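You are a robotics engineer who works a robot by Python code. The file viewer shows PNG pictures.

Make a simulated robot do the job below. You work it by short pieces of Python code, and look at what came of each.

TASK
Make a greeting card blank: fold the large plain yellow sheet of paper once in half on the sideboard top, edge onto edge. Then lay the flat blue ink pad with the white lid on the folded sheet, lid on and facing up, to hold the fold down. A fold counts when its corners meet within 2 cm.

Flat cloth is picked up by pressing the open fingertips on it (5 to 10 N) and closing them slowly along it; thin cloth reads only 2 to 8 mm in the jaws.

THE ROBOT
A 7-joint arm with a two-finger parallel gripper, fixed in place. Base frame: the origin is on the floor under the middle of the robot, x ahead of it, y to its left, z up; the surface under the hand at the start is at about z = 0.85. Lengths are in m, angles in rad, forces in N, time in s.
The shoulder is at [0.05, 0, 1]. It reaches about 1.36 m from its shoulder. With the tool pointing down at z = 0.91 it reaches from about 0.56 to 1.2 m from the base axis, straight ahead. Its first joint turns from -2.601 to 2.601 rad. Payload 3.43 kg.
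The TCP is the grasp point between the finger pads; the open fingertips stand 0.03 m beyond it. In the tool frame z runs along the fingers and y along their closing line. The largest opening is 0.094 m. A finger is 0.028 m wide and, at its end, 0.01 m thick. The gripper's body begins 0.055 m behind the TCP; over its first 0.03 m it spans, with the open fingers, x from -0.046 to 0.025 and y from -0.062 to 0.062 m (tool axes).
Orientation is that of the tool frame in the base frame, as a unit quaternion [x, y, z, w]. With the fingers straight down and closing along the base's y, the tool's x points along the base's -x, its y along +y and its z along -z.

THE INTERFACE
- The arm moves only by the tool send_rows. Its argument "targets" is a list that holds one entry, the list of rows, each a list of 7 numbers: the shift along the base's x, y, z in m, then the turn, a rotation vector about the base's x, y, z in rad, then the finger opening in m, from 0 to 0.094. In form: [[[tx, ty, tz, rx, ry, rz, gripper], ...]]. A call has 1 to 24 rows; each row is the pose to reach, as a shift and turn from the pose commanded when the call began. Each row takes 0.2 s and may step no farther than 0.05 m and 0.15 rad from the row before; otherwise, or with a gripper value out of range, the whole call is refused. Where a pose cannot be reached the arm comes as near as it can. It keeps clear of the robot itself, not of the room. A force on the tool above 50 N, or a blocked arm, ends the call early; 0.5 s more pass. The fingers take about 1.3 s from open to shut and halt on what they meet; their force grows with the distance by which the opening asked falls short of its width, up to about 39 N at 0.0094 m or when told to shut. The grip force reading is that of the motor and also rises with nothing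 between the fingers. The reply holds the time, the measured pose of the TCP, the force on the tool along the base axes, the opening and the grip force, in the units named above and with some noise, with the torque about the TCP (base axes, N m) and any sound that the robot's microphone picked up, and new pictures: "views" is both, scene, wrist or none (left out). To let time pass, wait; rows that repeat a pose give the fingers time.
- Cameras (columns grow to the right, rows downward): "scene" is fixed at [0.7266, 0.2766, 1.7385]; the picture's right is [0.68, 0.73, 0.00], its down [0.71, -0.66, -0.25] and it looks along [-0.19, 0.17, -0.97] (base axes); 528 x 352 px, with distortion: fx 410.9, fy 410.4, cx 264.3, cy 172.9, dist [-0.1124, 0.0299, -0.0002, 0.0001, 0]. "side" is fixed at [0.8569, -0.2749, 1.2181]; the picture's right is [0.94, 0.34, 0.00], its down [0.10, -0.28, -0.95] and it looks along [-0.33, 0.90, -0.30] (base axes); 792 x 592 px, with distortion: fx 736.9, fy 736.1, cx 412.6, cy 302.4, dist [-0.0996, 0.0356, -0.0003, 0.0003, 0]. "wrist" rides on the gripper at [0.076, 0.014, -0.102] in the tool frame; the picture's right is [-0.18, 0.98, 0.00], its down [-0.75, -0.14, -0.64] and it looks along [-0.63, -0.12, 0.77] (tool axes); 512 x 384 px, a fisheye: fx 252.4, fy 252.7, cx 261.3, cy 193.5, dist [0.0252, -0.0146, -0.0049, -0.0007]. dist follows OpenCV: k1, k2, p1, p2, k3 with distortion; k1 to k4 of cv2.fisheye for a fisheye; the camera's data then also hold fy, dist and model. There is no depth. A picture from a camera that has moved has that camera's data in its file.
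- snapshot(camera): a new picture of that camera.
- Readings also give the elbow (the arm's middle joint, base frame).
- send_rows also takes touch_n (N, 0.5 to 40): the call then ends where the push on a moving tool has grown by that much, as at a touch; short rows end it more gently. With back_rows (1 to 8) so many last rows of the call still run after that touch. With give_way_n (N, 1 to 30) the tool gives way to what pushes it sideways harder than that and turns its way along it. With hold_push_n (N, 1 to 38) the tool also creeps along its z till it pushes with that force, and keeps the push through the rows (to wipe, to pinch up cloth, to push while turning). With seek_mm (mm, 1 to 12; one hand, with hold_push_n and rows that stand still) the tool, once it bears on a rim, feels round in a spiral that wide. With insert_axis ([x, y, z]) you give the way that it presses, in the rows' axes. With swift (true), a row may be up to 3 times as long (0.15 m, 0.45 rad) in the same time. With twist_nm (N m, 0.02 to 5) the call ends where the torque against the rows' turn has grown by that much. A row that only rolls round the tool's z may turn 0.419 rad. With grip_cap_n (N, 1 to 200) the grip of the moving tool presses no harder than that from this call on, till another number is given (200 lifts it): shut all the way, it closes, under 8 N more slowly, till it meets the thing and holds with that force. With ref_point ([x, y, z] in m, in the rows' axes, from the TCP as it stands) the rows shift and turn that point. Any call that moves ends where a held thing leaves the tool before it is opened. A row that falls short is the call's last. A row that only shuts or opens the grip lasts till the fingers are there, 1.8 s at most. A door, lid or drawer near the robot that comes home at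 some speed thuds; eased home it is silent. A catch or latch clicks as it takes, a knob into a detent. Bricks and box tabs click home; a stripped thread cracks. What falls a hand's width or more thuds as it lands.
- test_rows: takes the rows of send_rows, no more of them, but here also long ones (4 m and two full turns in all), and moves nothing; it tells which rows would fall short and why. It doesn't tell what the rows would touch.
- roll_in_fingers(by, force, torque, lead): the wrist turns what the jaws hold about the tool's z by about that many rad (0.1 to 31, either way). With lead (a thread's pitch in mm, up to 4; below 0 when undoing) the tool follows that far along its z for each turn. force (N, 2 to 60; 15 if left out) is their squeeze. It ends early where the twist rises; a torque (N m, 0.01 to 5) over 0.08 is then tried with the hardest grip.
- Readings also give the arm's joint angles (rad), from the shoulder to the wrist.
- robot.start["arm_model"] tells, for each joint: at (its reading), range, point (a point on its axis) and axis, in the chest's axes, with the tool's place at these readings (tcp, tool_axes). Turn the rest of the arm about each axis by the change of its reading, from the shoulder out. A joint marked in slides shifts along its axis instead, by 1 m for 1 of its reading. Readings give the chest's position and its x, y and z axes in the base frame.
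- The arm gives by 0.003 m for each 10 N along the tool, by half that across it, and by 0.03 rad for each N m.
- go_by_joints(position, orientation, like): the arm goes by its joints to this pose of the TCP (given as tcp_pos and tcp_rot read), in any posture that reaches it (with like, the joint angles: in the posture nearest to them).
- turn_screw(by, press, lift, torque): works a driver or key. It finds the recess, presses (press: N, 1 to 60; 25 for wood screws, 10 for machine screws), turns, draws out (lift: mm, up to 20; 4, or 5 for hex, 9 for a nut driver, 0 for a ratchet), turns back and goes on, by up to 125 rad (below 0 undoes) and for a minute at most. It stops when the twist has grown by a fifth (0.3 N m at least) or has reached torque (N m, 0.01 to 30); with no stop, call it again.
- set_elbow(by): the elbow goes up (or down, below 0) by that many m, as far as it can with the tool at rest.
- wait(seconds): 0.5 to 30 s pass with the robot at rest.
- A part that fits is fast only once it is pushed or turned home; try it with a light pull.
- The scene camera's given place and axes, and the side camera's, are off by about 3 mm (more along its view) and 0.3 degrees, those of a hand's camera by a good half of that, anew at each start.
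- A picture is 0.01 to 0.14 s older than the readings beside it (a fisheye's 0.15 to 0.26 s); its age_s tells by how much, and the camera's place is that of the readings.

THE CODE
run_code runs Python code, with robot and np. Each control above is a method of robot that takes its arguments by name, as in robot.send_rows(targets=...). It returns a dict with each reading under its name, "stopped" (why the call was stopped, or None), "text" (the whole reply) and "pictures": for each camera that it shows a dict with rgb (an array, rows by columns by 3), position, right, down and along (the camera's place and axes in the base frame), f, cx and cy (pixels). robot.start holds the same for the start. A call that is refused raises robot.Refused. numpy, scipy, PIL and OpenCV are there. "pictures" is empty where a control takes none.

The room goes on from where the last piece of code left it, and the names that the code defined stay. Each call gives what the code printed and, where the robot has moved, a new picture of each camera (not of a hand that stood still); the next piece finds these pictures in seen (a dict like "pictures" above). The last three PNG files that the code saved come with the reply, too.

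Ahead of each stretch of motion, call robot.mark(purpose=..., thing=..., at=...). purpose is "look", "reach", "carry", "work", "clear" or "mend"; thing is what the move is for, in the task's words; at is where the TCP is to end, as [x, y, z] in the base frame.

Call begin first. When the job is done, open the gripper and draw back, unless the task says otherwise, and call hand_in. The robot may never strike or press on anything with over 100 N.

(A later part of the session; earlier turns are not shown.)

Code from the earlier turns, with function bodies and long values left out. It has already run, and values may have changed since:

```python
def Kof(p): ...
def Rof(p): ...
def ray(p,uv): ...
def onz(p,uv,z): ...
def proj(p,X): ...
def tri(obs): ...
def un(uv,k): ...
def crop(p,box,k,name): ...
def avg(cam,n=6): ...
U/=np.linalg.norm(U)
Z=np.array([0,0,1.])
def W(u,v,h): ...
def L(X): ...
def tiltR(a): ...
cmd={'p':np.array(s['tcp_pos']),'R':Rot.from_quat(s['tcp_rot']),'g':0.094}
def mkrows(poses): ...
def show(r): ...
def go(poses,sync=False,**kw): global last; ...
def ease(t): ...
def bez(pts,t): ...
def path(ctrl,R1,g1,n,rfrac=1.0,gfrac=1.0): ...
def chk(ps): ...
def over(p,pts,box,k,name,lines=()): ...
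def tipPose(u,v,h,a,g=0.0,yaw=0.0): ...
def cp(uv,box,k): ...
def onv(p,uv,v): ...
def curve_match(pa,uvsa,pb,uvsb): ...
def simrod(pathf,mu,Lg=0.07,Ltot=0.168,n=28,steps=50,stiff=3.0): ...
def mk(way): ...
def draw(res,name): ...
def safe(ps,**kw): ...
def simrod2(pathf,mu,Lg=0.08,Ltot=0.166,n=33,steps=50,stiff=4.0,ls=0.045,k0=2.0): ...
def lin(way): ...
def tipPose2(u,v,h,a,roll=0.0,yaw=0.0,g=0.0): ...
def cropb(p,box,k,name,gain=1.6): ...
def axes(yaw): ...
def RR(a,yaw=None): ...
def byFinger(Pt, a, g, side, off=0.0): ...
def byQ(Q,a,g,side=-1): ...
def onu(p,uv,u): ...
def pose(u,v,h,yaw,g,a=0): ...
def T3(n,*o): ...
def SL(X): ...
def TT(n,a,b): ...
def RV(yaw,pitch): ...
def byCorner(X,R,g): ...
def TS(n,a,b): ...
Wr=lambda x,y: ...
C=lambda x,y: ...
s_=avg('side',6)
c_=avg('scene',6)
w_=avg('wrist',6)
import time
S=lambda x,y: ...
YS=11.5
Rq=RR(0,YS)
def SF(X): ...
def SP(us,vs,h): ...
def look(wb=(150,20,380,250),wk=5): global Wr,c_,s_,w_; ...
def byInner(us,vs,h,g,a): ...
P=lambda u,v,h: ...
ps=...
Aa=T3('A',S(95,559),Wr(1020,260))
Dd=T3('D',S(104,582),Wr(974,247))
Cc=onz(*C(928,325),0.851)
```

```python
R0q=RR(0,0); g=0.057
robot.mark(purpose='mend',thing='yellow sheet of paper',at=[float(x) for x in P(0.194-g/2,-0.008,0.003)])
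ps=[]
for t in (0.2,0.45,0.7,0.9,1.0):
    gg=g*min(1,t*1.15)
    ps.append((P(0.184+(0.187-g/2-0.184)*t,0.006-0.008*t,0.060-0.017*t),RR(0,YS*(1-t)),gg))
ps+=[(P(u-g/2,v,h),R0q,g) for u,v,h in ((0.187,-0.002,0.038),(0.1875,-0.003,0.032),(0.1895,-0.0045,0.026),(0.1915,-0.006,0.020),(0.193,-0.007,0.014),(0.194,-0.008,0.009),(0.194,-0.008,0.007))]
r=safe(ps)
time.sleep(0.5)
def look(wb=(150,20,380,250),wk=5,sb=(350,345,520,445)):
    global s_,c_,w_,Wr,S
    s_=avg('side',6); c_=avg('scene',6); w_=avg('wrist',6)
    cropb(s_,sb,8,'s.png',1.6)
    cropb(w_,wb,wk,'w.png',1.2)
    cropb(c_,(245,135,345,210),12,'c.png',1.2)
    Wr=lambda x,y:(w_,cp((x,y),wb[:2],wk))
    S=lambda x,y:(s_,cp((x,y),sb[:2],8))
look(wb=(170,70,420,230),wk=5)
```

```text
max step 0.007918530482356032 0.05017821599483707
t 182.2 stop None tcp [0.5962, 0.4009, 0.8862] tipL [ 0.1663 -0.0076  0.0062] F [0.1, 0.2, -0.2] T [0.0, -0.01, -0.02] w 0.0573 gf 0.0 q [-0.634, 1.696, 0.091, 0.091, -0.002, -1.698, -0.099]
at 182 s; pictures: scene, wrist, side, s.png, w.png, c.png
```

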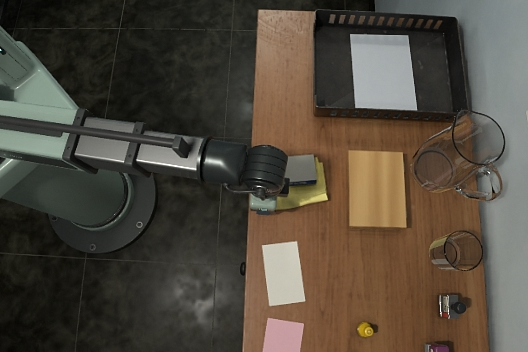

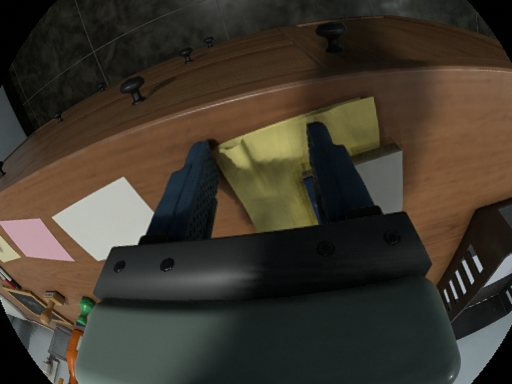

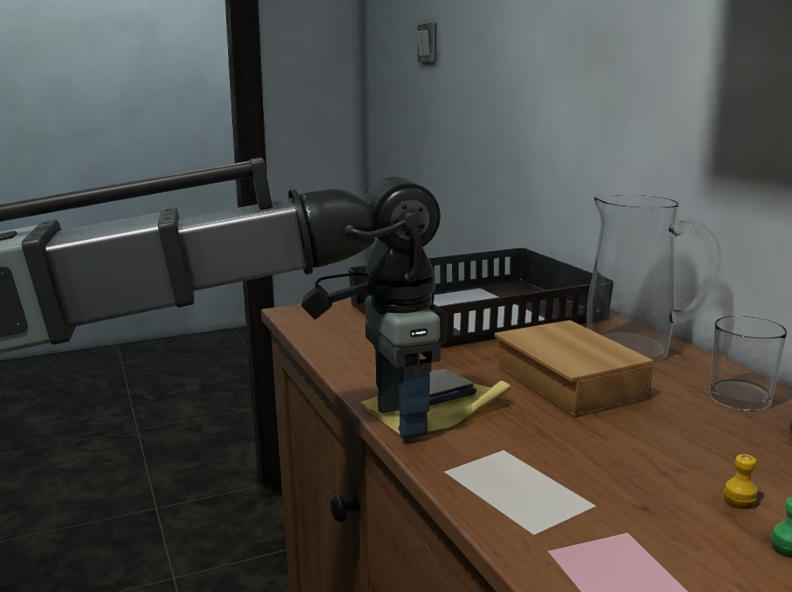

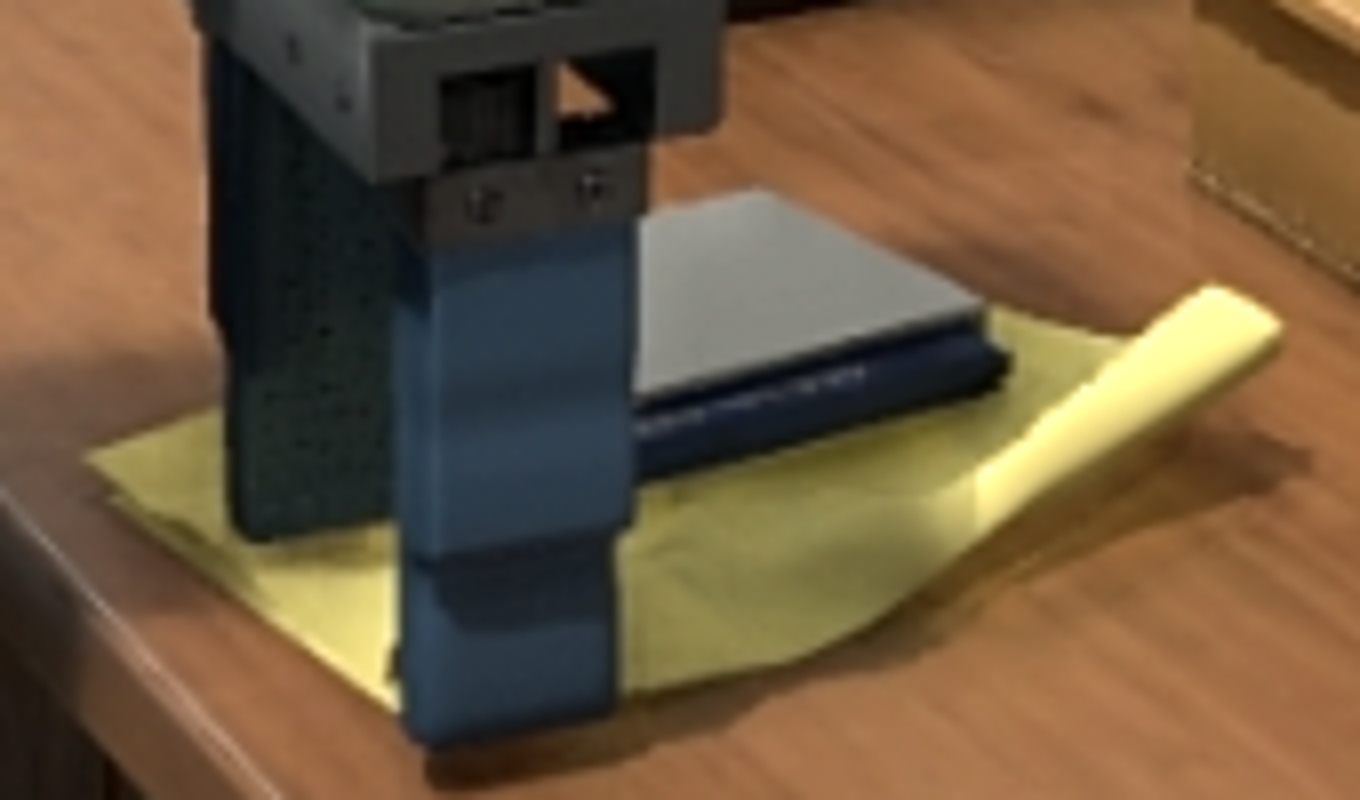

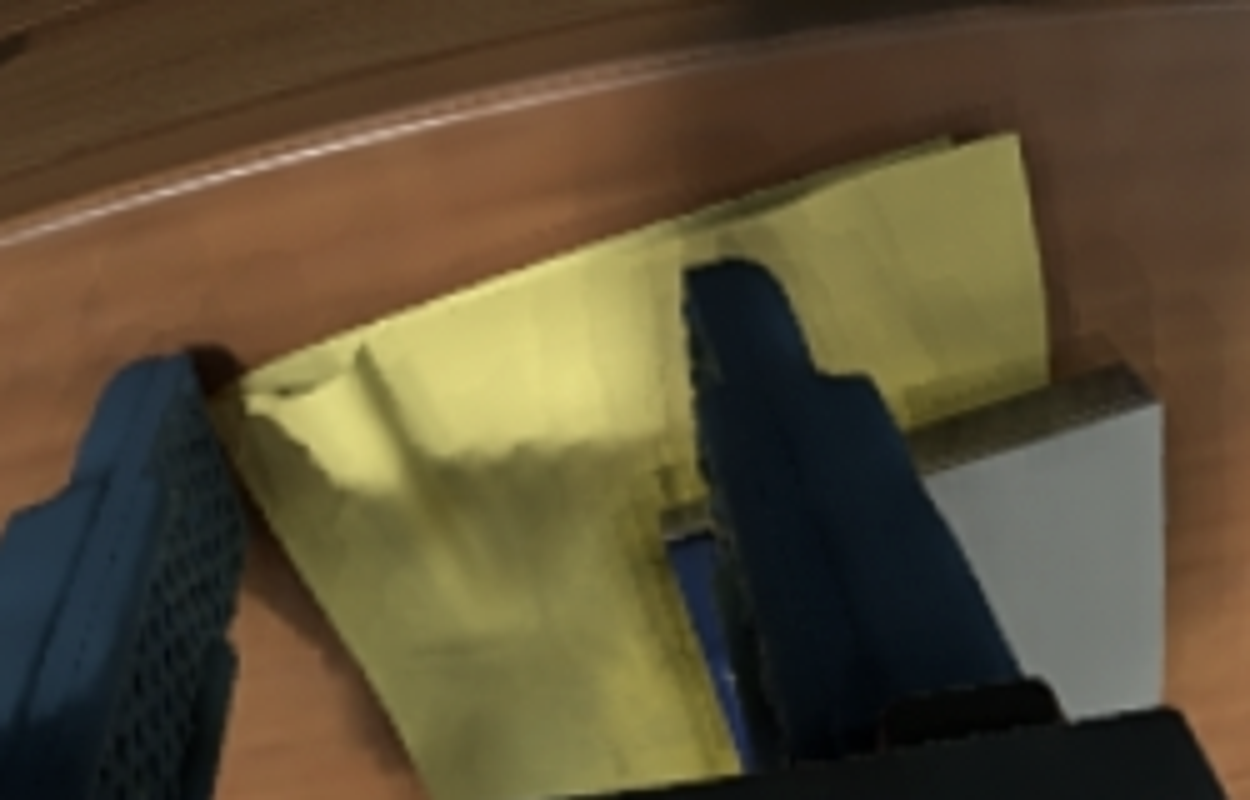

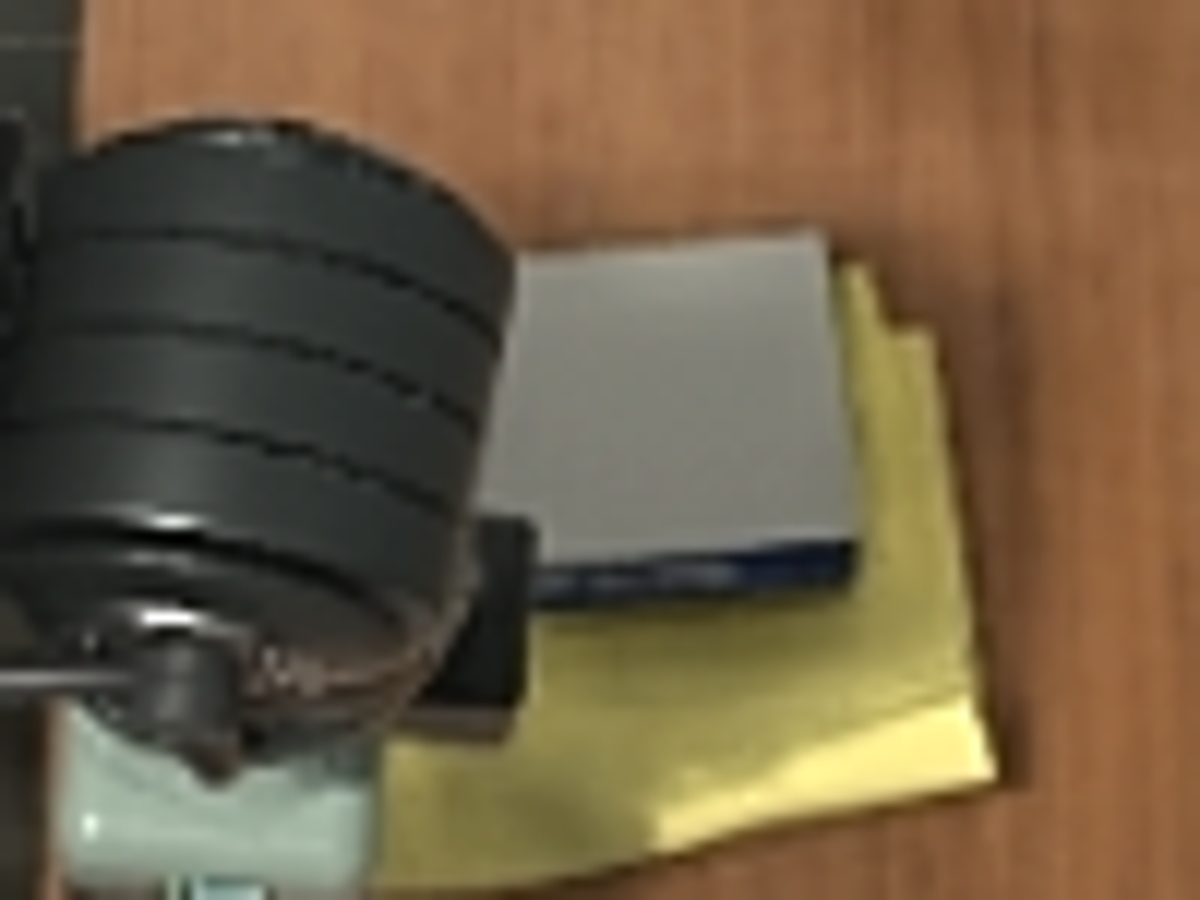

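```python
for h in (0.002,0.005): print('K1',L(onz(*Wr(205,398),0.85+h)),'crease',L(onz(*Wr(262,520),0.85+h)),L(onz(*Wr(340,640),0.85+h)))
print('finger corner',L(onz(*Wr(190,355),0.8562)),L(onz(*Wr(683,268),0.8562)))
for h in (0.005,0.010): print('ridge',L(onz(*Wr(290,398),0.85+h)),L(onz(*Wr(355,365),0.85+h)))
Aa=T3('A',S(82,457),Wr(1019,132)); Dd=T3('D',S(104,497),Wr(949,139)); print(np.linalg.norm(Aa-Dd),SF(Aa)-SF(Dd))
K2=T3('K2',S(1284,325),C(995,778)); T3('ridge end',S(1212,284),C(972,695))
cropb(w_,(195,125,265,185),16,'w.png',1.4)
```

```text
K1 [ 0.1997 -0.0125  0.002 ] crease [0.1977 0.0073 0.002 ] [0.1925 0.0299 0.002 ]
K1 [ 0.1987 -0.014   0.005 ] crease [0.1967 0.0053 0.005 ] [0.1917 0.0274 0.005 ]
finger corner [ 0.1983 -0.0208  0.0062] [ 0.1392 -0.0211  0.0062]
ridge [ 0.1882 -0.0119  0.005 ] [ 0.1793 -0.0148  0.005 ]
ridge [ 0.1869 -0.0145  0.01  ] [ 0.1783 -0.0173  0.01  ]
A [ 0.0974 -0.0311  0.0037] [0.0013, 0.0013]
D [ 0.1051 -0.0301  0.0007] [0.001, 0.001]
0.008397126501736627 [-0.0078  0.0006  0.003 ]
K2 [0.1674 0.1266 0.0274] [0.0014, 0.0014]
ridge end [0.1532 0.122  0.029 ] [0.0019, 0.0019]
at 182 s; pictures: w.png
```

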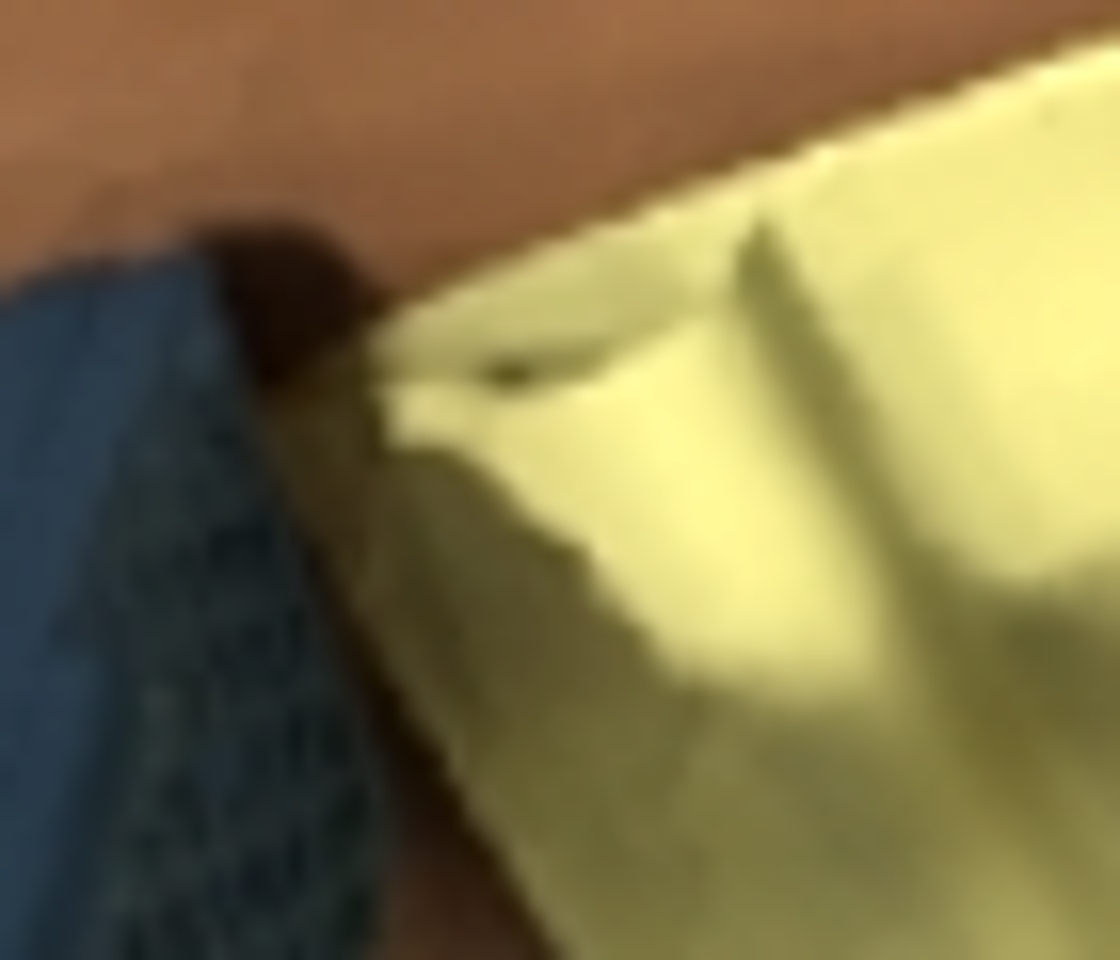

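```python
uc=0.1650
ps=[(P(0.1655,-0.008,0.007),R0q,0.049),(P(uc,-0.008,0.0068),R0q,0.049)]+[(P(uc,-0.008,h),R0q,0.049) for h in (0.0065,0.005,0.0035,0.002,0.001,0.0,-0.001,-0.002)]
r=safe(ps,touch_n=6)
time.sleep(0.3)
look(wb=(170,70,420,230),wk=5)
```

```text
max step 0.0015000000000000568 0.0
t 184.9 stop stopped in row 9: the force on the tool changed by as much as was asked; the commanded pose now lies on the row's line, as far along as the tool got tcp [0.5951, 0.4006, 0.8816] tipL [ 0.1658 -0.0086  0.0016] F [0.9, -0.4, 1.8] T [0.01, -0.02, 0.01] w 0.0488 gf 0.3 q [-0.634, 1.691, 0.091, 0.091, -0.002, -1.691, -0.098]
at 185 s; pictures: scene, wrist, side, s.png, w.png, c.png
```

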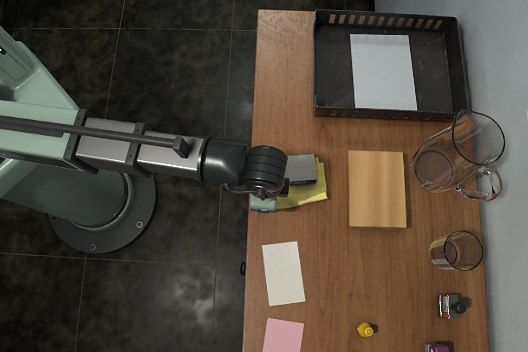

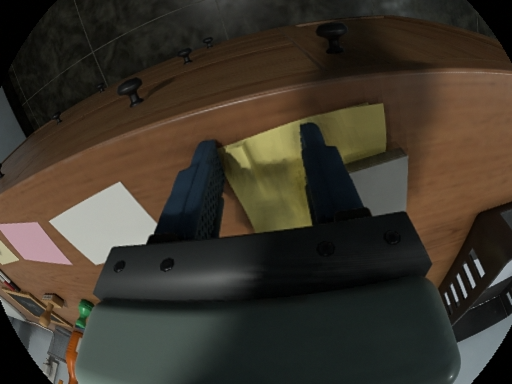

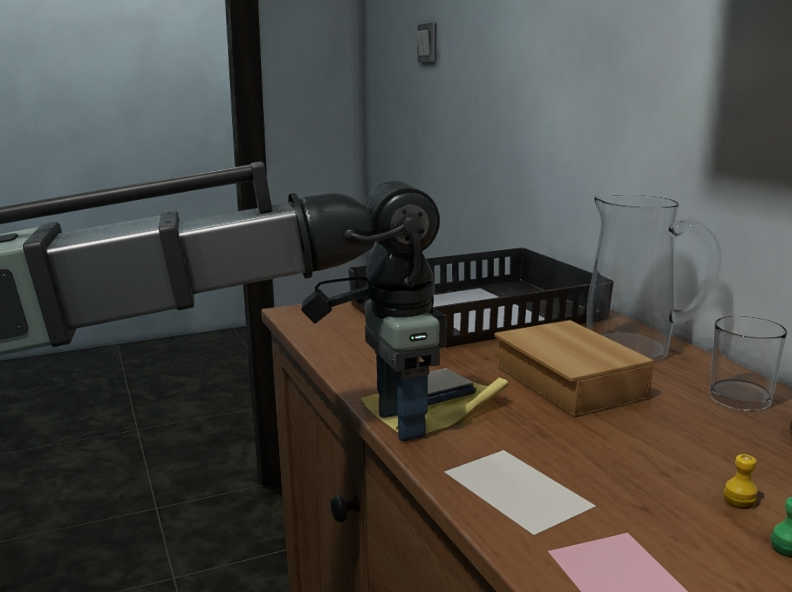

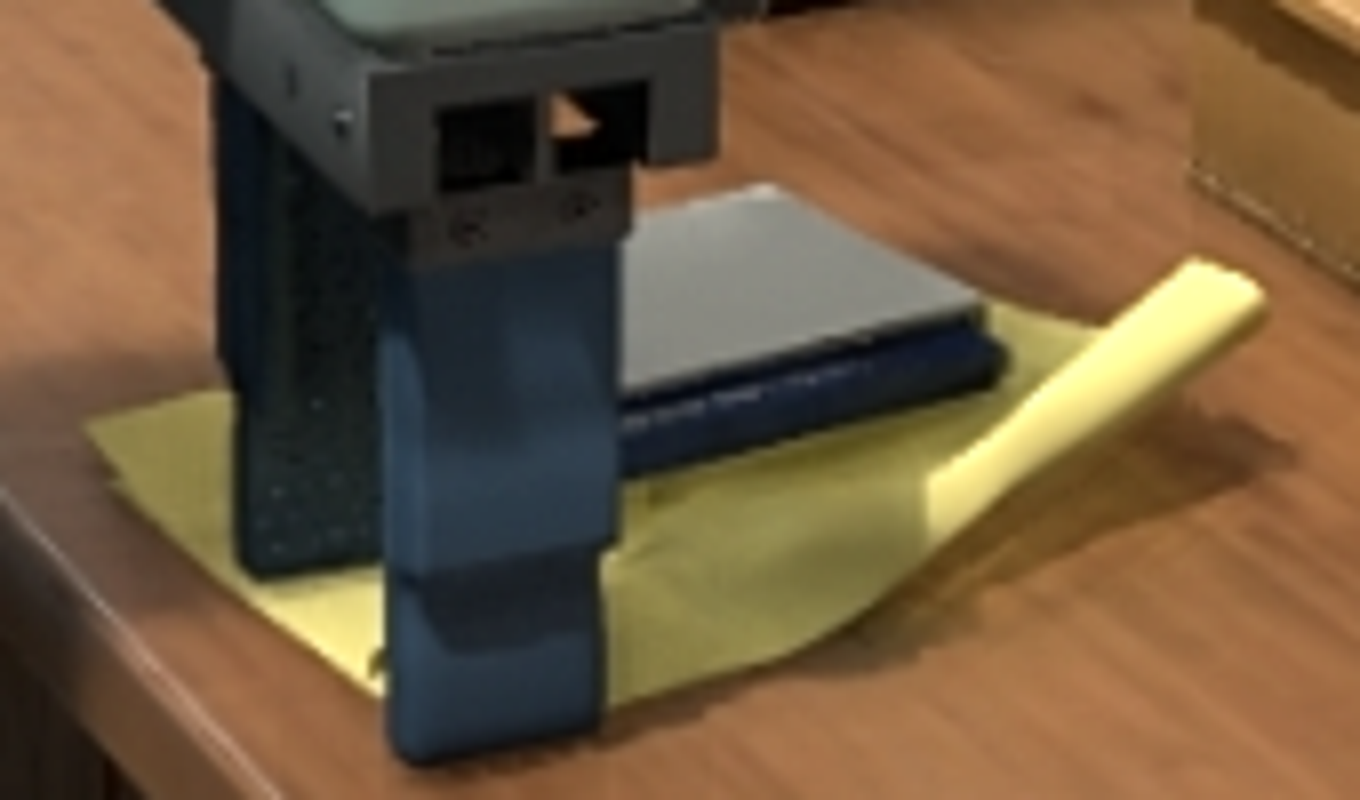

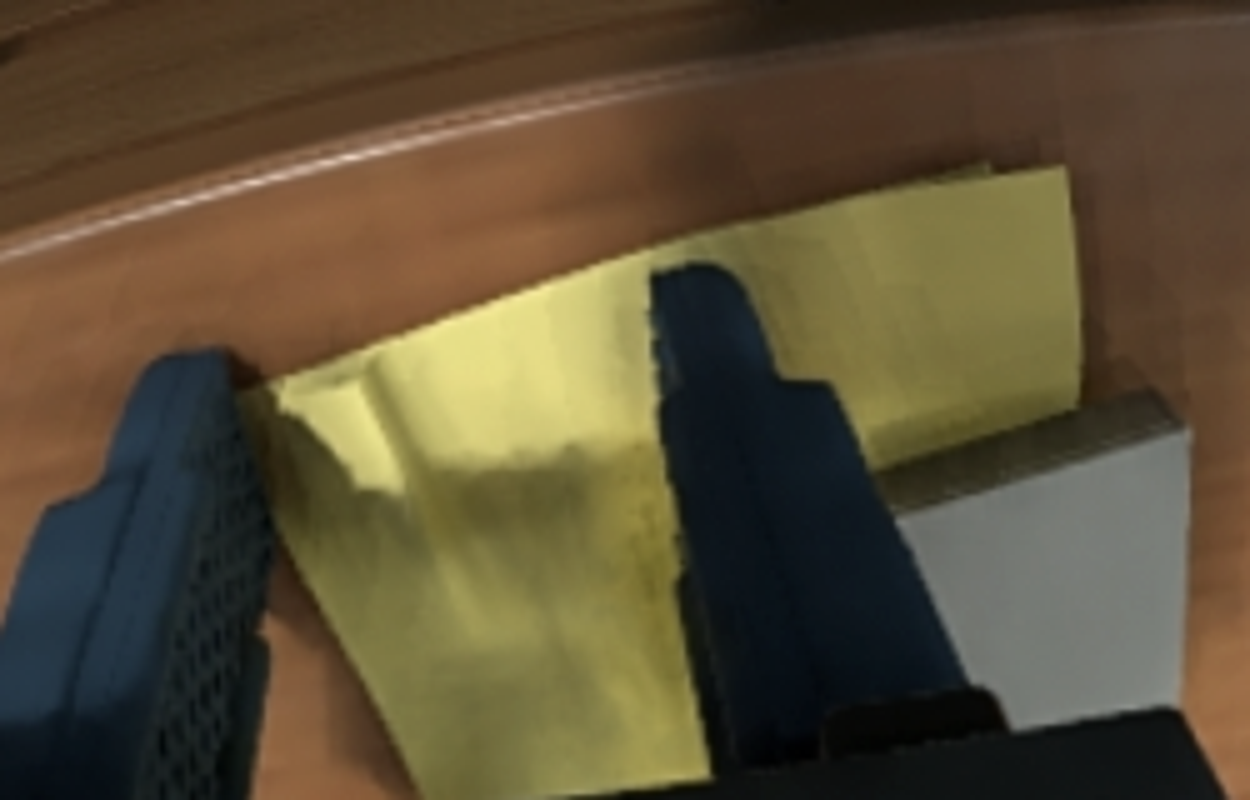

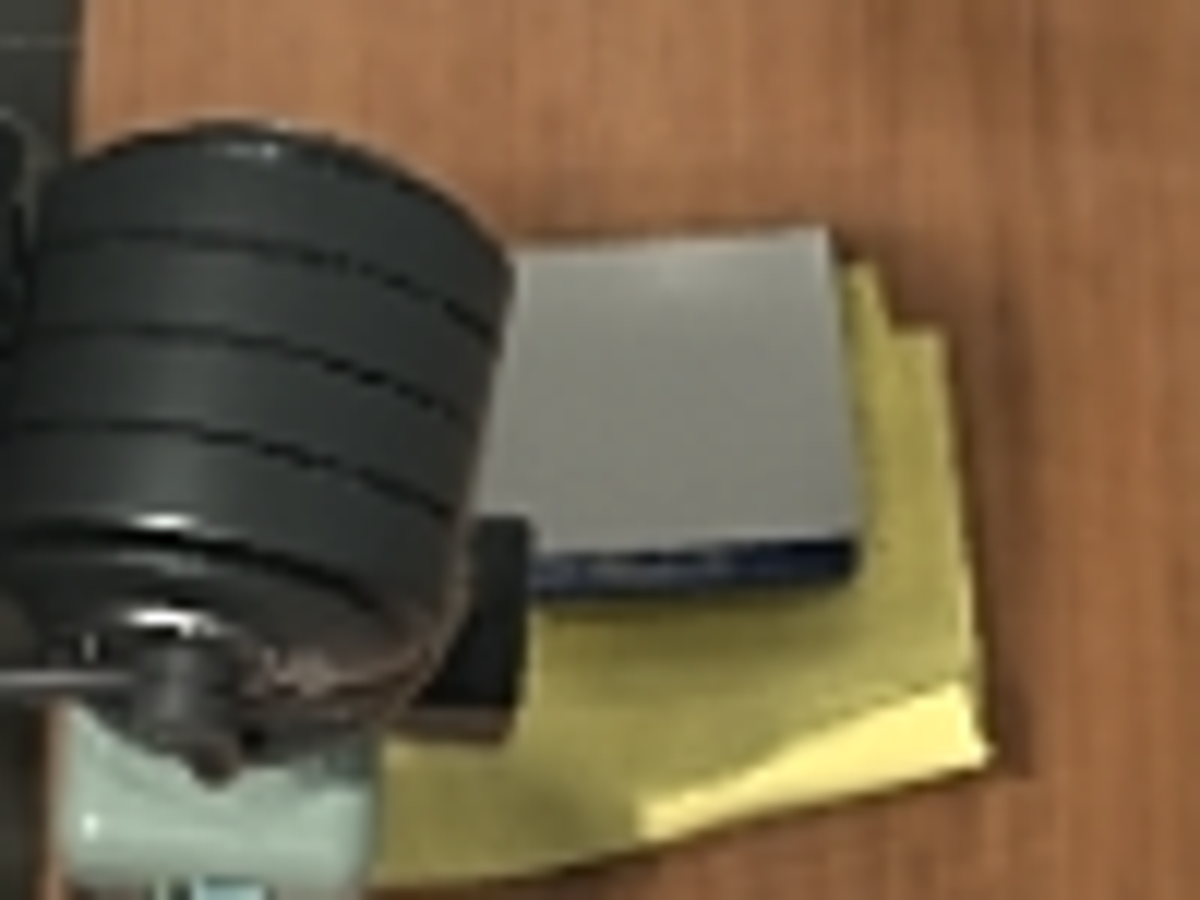

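```python
p0=cmd['p'].copy(); cmd['R']=R0q
pd=p0-Z*0.0022
ps=[(p0-Z*0.0012,R0q,0.049),(pd,R0q,0.049),(pd,R0q,0.0525),(pd-U*0.00175,R0q,0.056),(pd-U*0.0035,R0q,0.056),(pd-U*0.0035,R0q,0.056)]
r=safe(ps)
time.sleep(0.5)
look(wb=(170,70,420,230),wk=5)
```

```text
max step 0.001750000000000029 0.0
t 186.3 stop None tcp [0.5946, 0.404, 0.8803] tipL [ 0.1629 -0.0066  0.0003] F [1.0, -1.6, 5.8] T [0.06, 0.12, -0.02] w 0.0558 gf 0.0 q [-0.637, 1.689, 0.091, 0.091, 0.003, -1.689, -0.093]
at 186 s; pictures: scene, wrist, side, s.png, w.png, c.png
```

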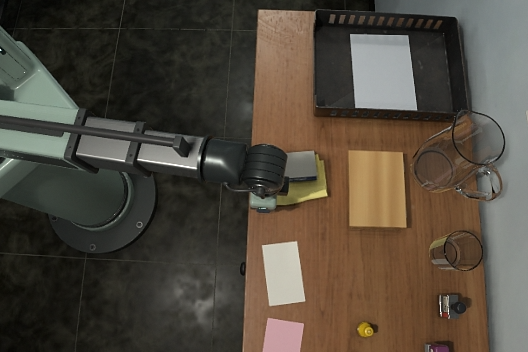

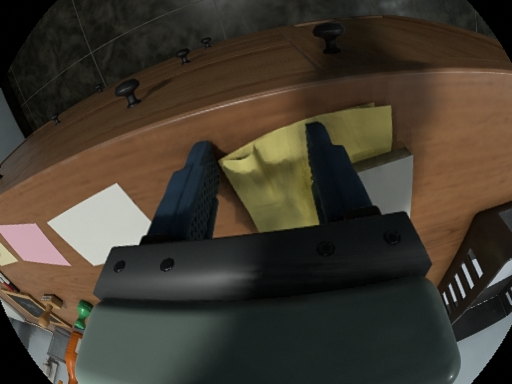

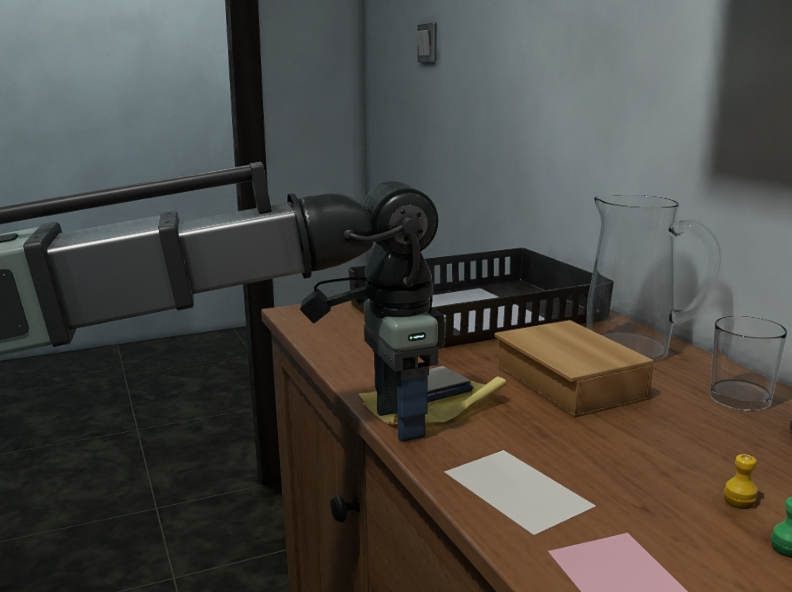

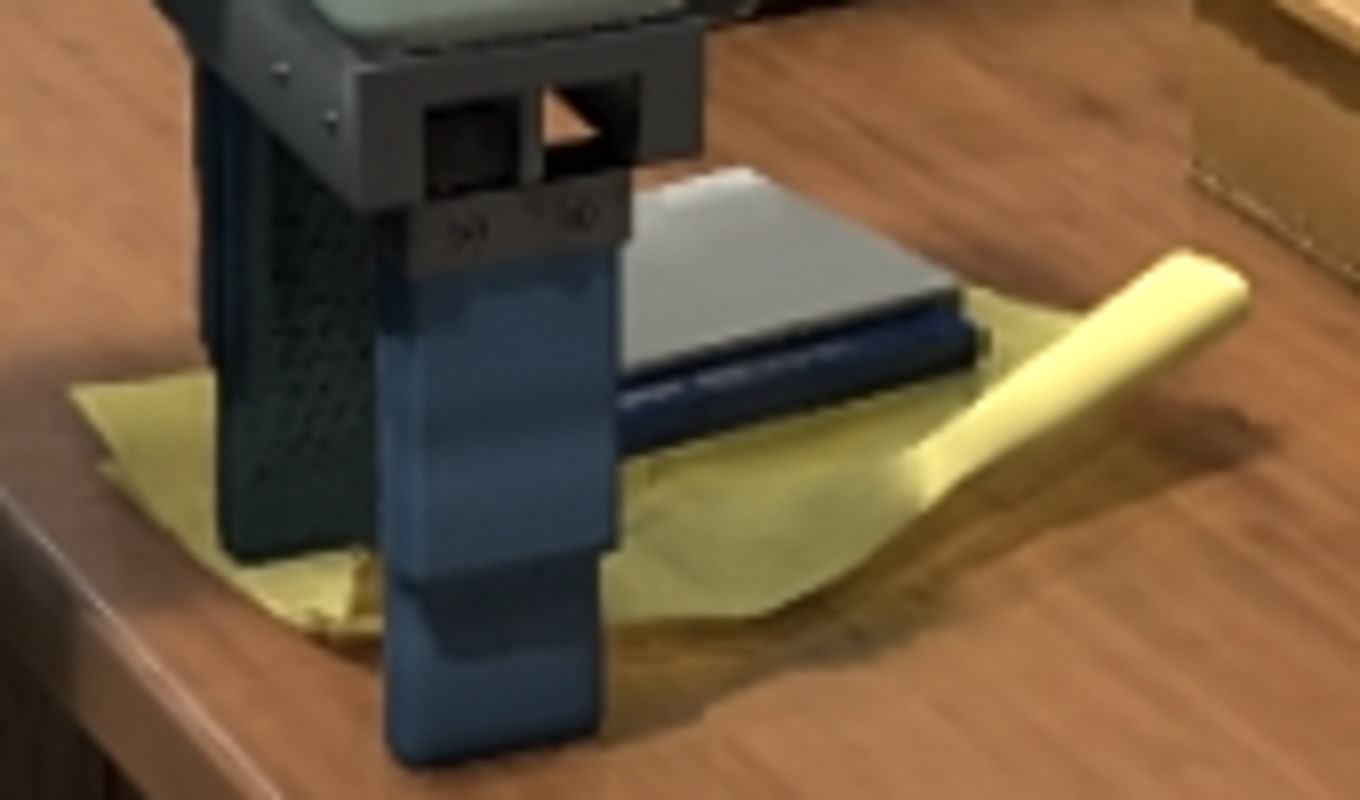

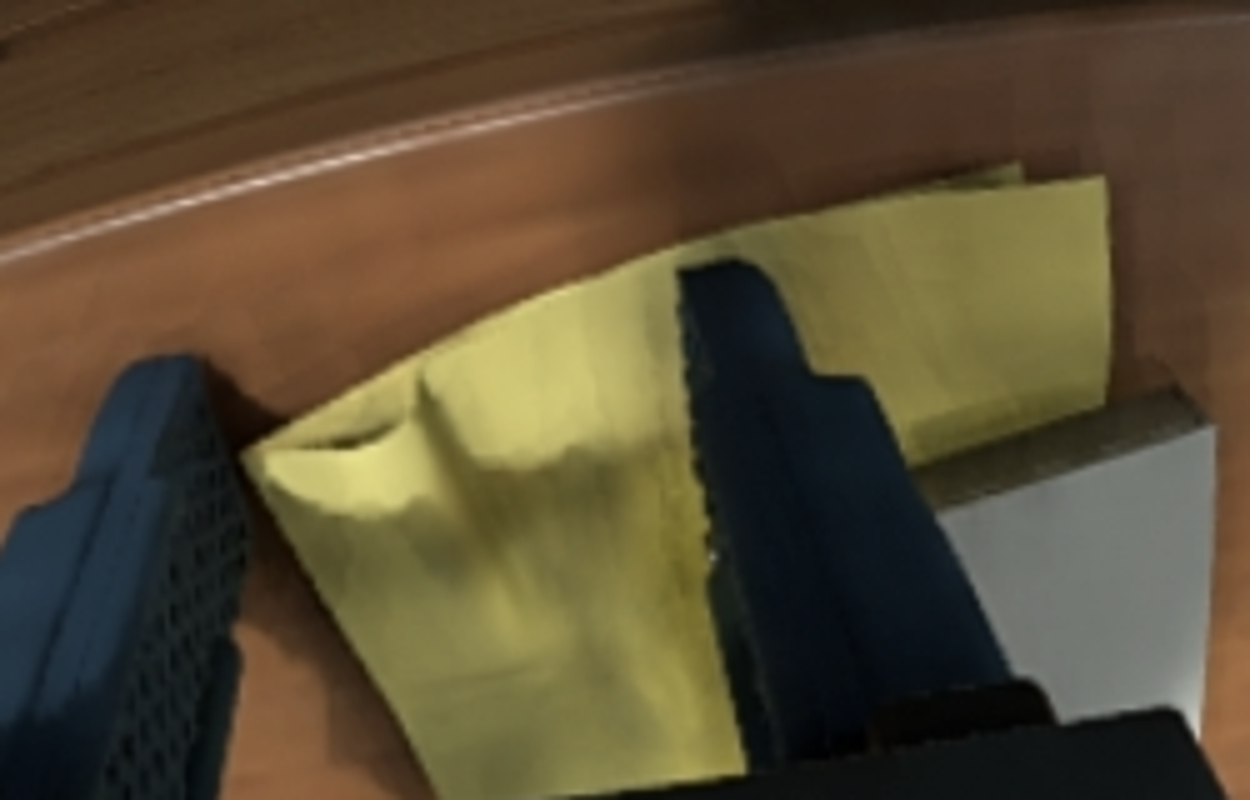

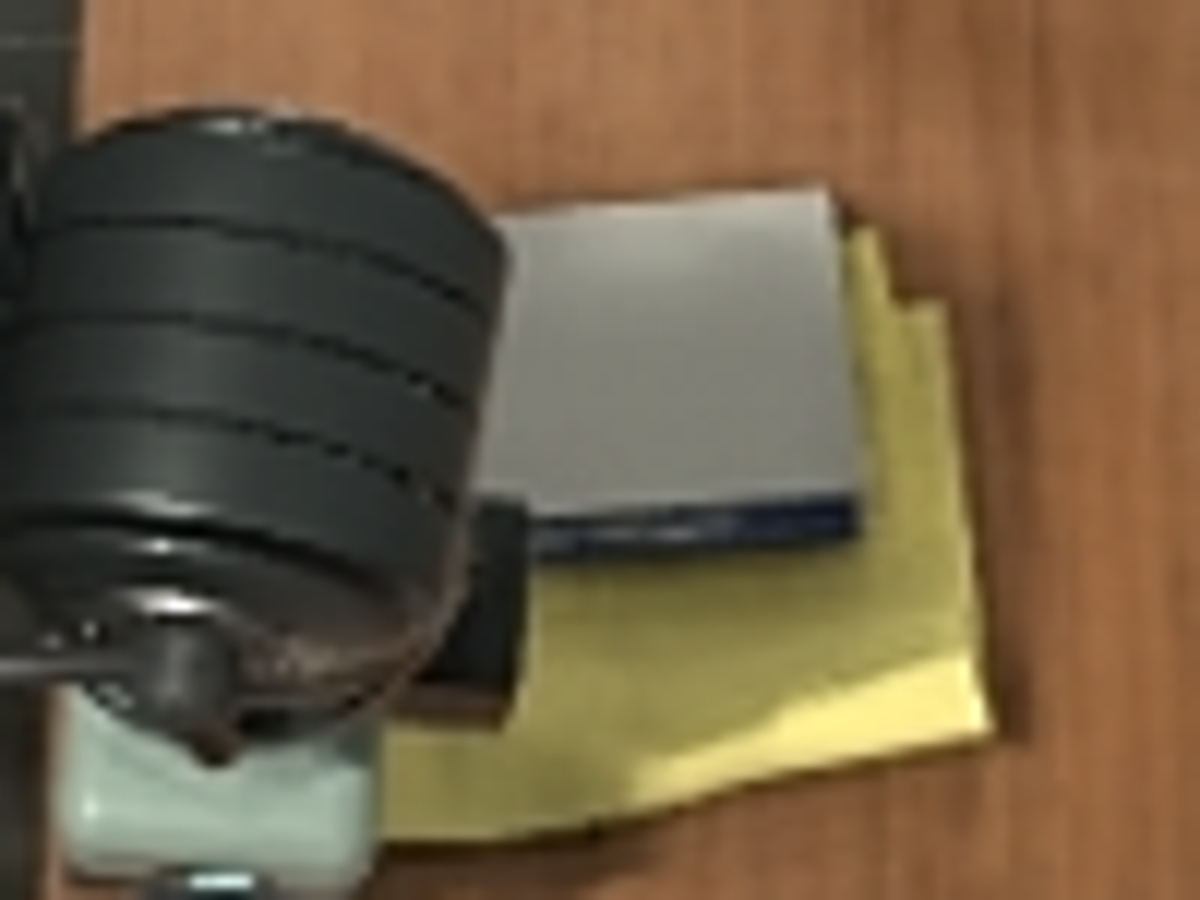

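```python
Aa=T3('A',S(68,387),Wr(1106,176)); Dd=T3('D',S(98,470),Wr(1021,161)); print(np.linalg.norm(Aa-Dd),SF(Aa)-SF(Dd))
for h in (0.008,0.012,0.016,0.02): 
    X=onz(*Wr(243,453),0.85+h);print('K1',L(X),np.linalg.norm(X-Dd))
print(curve_match(w_,[Wr(*q)[1] for q in ((560,288),(480,320),(420,352),(350,390))],s_,[S(*q)[1] for q in ((180,545),(250,600),(305,632),(345,638),(385,634))]))
T3('apex',S(362,548),Wr(405,420))
K2=T3('K2',S(1252,288),C(995,735))
Cc=onz(*C(945,302),0.851)
for h in (0.002,0.005,0.008): 
    Bb=onz(*C(873,226),0.85+h);print('B',L(Bb),np.linalg.norm(Bb-Cc),SF(Bb)-SF(Cc))
T3('pad',S(748,166),C(826,186)); print(L(onz(*Wr(1216,427),0.865)),L(onz(*Wr(940,514),0.865)))
print(L(cmd['p']))
```

```text
A [ 0.0866 -0.0299  0.0098] [0.0017, 0.0017]
D [ 0.0924 -0.0277 -0.0014] [0.0019, 0.0019]
0.012880390723315122 [-0.0062 -0.001   0.0112]
K1 [ 0.1888 -0.0113  0.008 ] 0.09821440470173001
K1 [ 0.1875 -0.0137  0.012 ] 0.0970777847981119
K1 [ 0.1863 -0.016   0.016 ] 0.09616820185101674
K1 [ 0.185  -0.0183  0.02  ] 0.09549214380651062
[ 0.1489 -0.0239  0.0048] [0.0, 0.0]
[ 0.1584 -0.0216  0.005 ] [0.0, 0.0]
[ 0.1658 -0.0191  0.0055] [0.0, 0.0]
[ 0.1742 -0.0174  0.0085] [0.0, 0.0]
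[[ 0.1489 -0.0239  0.0048]
 [ 0.1584 -0.0216  0.005 ]
 [ 0.1658 -0.0191  0.0055]
 [ 0.1742 -0.0174  0.0085]]
apex [ 0.1678 -0.0148  0.0171] [0.0021, 0.0021]
K2 [0.1601 0.1256 0.0304] [0.0011, 0.0011]
B [0.0574 0.1005 0.002 ] 0.019773356631551938 [-0.0161 -0.0116  0.001 ]
B [0.0584 0.1002 0.005 ] 0.01975121176936941 [-0.0152 -0.0121  0.004 ]
B [0.0594 0.0998 0.008 ] 0.02023228592428809 [-0.0143 -0.0126  0.007 ]
pad [0.0559 0.092  0.0154] [0.0024, 0.0024]
[0.0705 0.0002 0.015 ] [0.1074 0.0076 0.015 ]
[ 0.1623 -0.0086  0.0294]
at 186 s; pictures: none, as the robot has not moved
```

```python
def byPiv(u,v,h,g,a):
    R=RR(a,0); zd=R.apply([0,0,1]); yd=R.apply([0,1,0]); yd=yd*np.sign(yd@U)
    return (W(u,v,h+0.003*abs(np.sin(np.radians(a))))+yd*(g/2+0.005)-0.03*zd,R,g)
u_p=0.1623-0.028-0.005; v_p=-0.0080; hp=0.0006
ps=[byPiv(u_p,v_p,hp,0.056,a) for a in (-3,-9,-15,-20,-22)]
ps+=[byPiv(u_p+0.0000,v_p,hp,0.056,-22)]
robot.mark(purpose='mend',thing='yellow sheet of paper',at=[float(x) for x in byPiv(u_p,v_p,0,0.044,0)[0]])
ps=ps[:-1]+[byPiv(u_p,v_p,hp,g_,a) for g_,a in ((0.052,-22),(0.048,-22),(0.044,-21),(0.044,-17),(0.044,-12),(0.044,-8),(0.044,-4),(0.044,-1.5),(0.044,0))]
r=safe(ps)
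time.sleep(0.5)
look(wb=(170,70,420,230),wk=5)
def cop():
    F=np.array(last['force']) if 'force' in last else None
    print([k for k in last.keys()])
cop()
```

```text
max step 0.004881602448904144 0.10471975511965975
t 189.6 stop None tcp [0.5907, 0.4083, 0.8818] tipL [ 0.1571 -0.0067  0.0018] F [-0.1, 0.1, 3.3] T [-0.03, -0.04, 0.03] w 0.0439 gf 0.2 q [-0.648, 1.689, 0.091, 0.091, -0.002, -1.691, -0.086]
['stopped', 'text', 'time_s', 'tcp_pos', 'tcp_rot', 'contact_force', 'torque', 'width', 'grip_force', 'joint angles', 'elbow', "joints allow a turn about the tool's z of", 'chest position', 'chest axes', 'pictures']
at 190 s; pictures: scene, wrist, side, s.png, w.png, c.png
```

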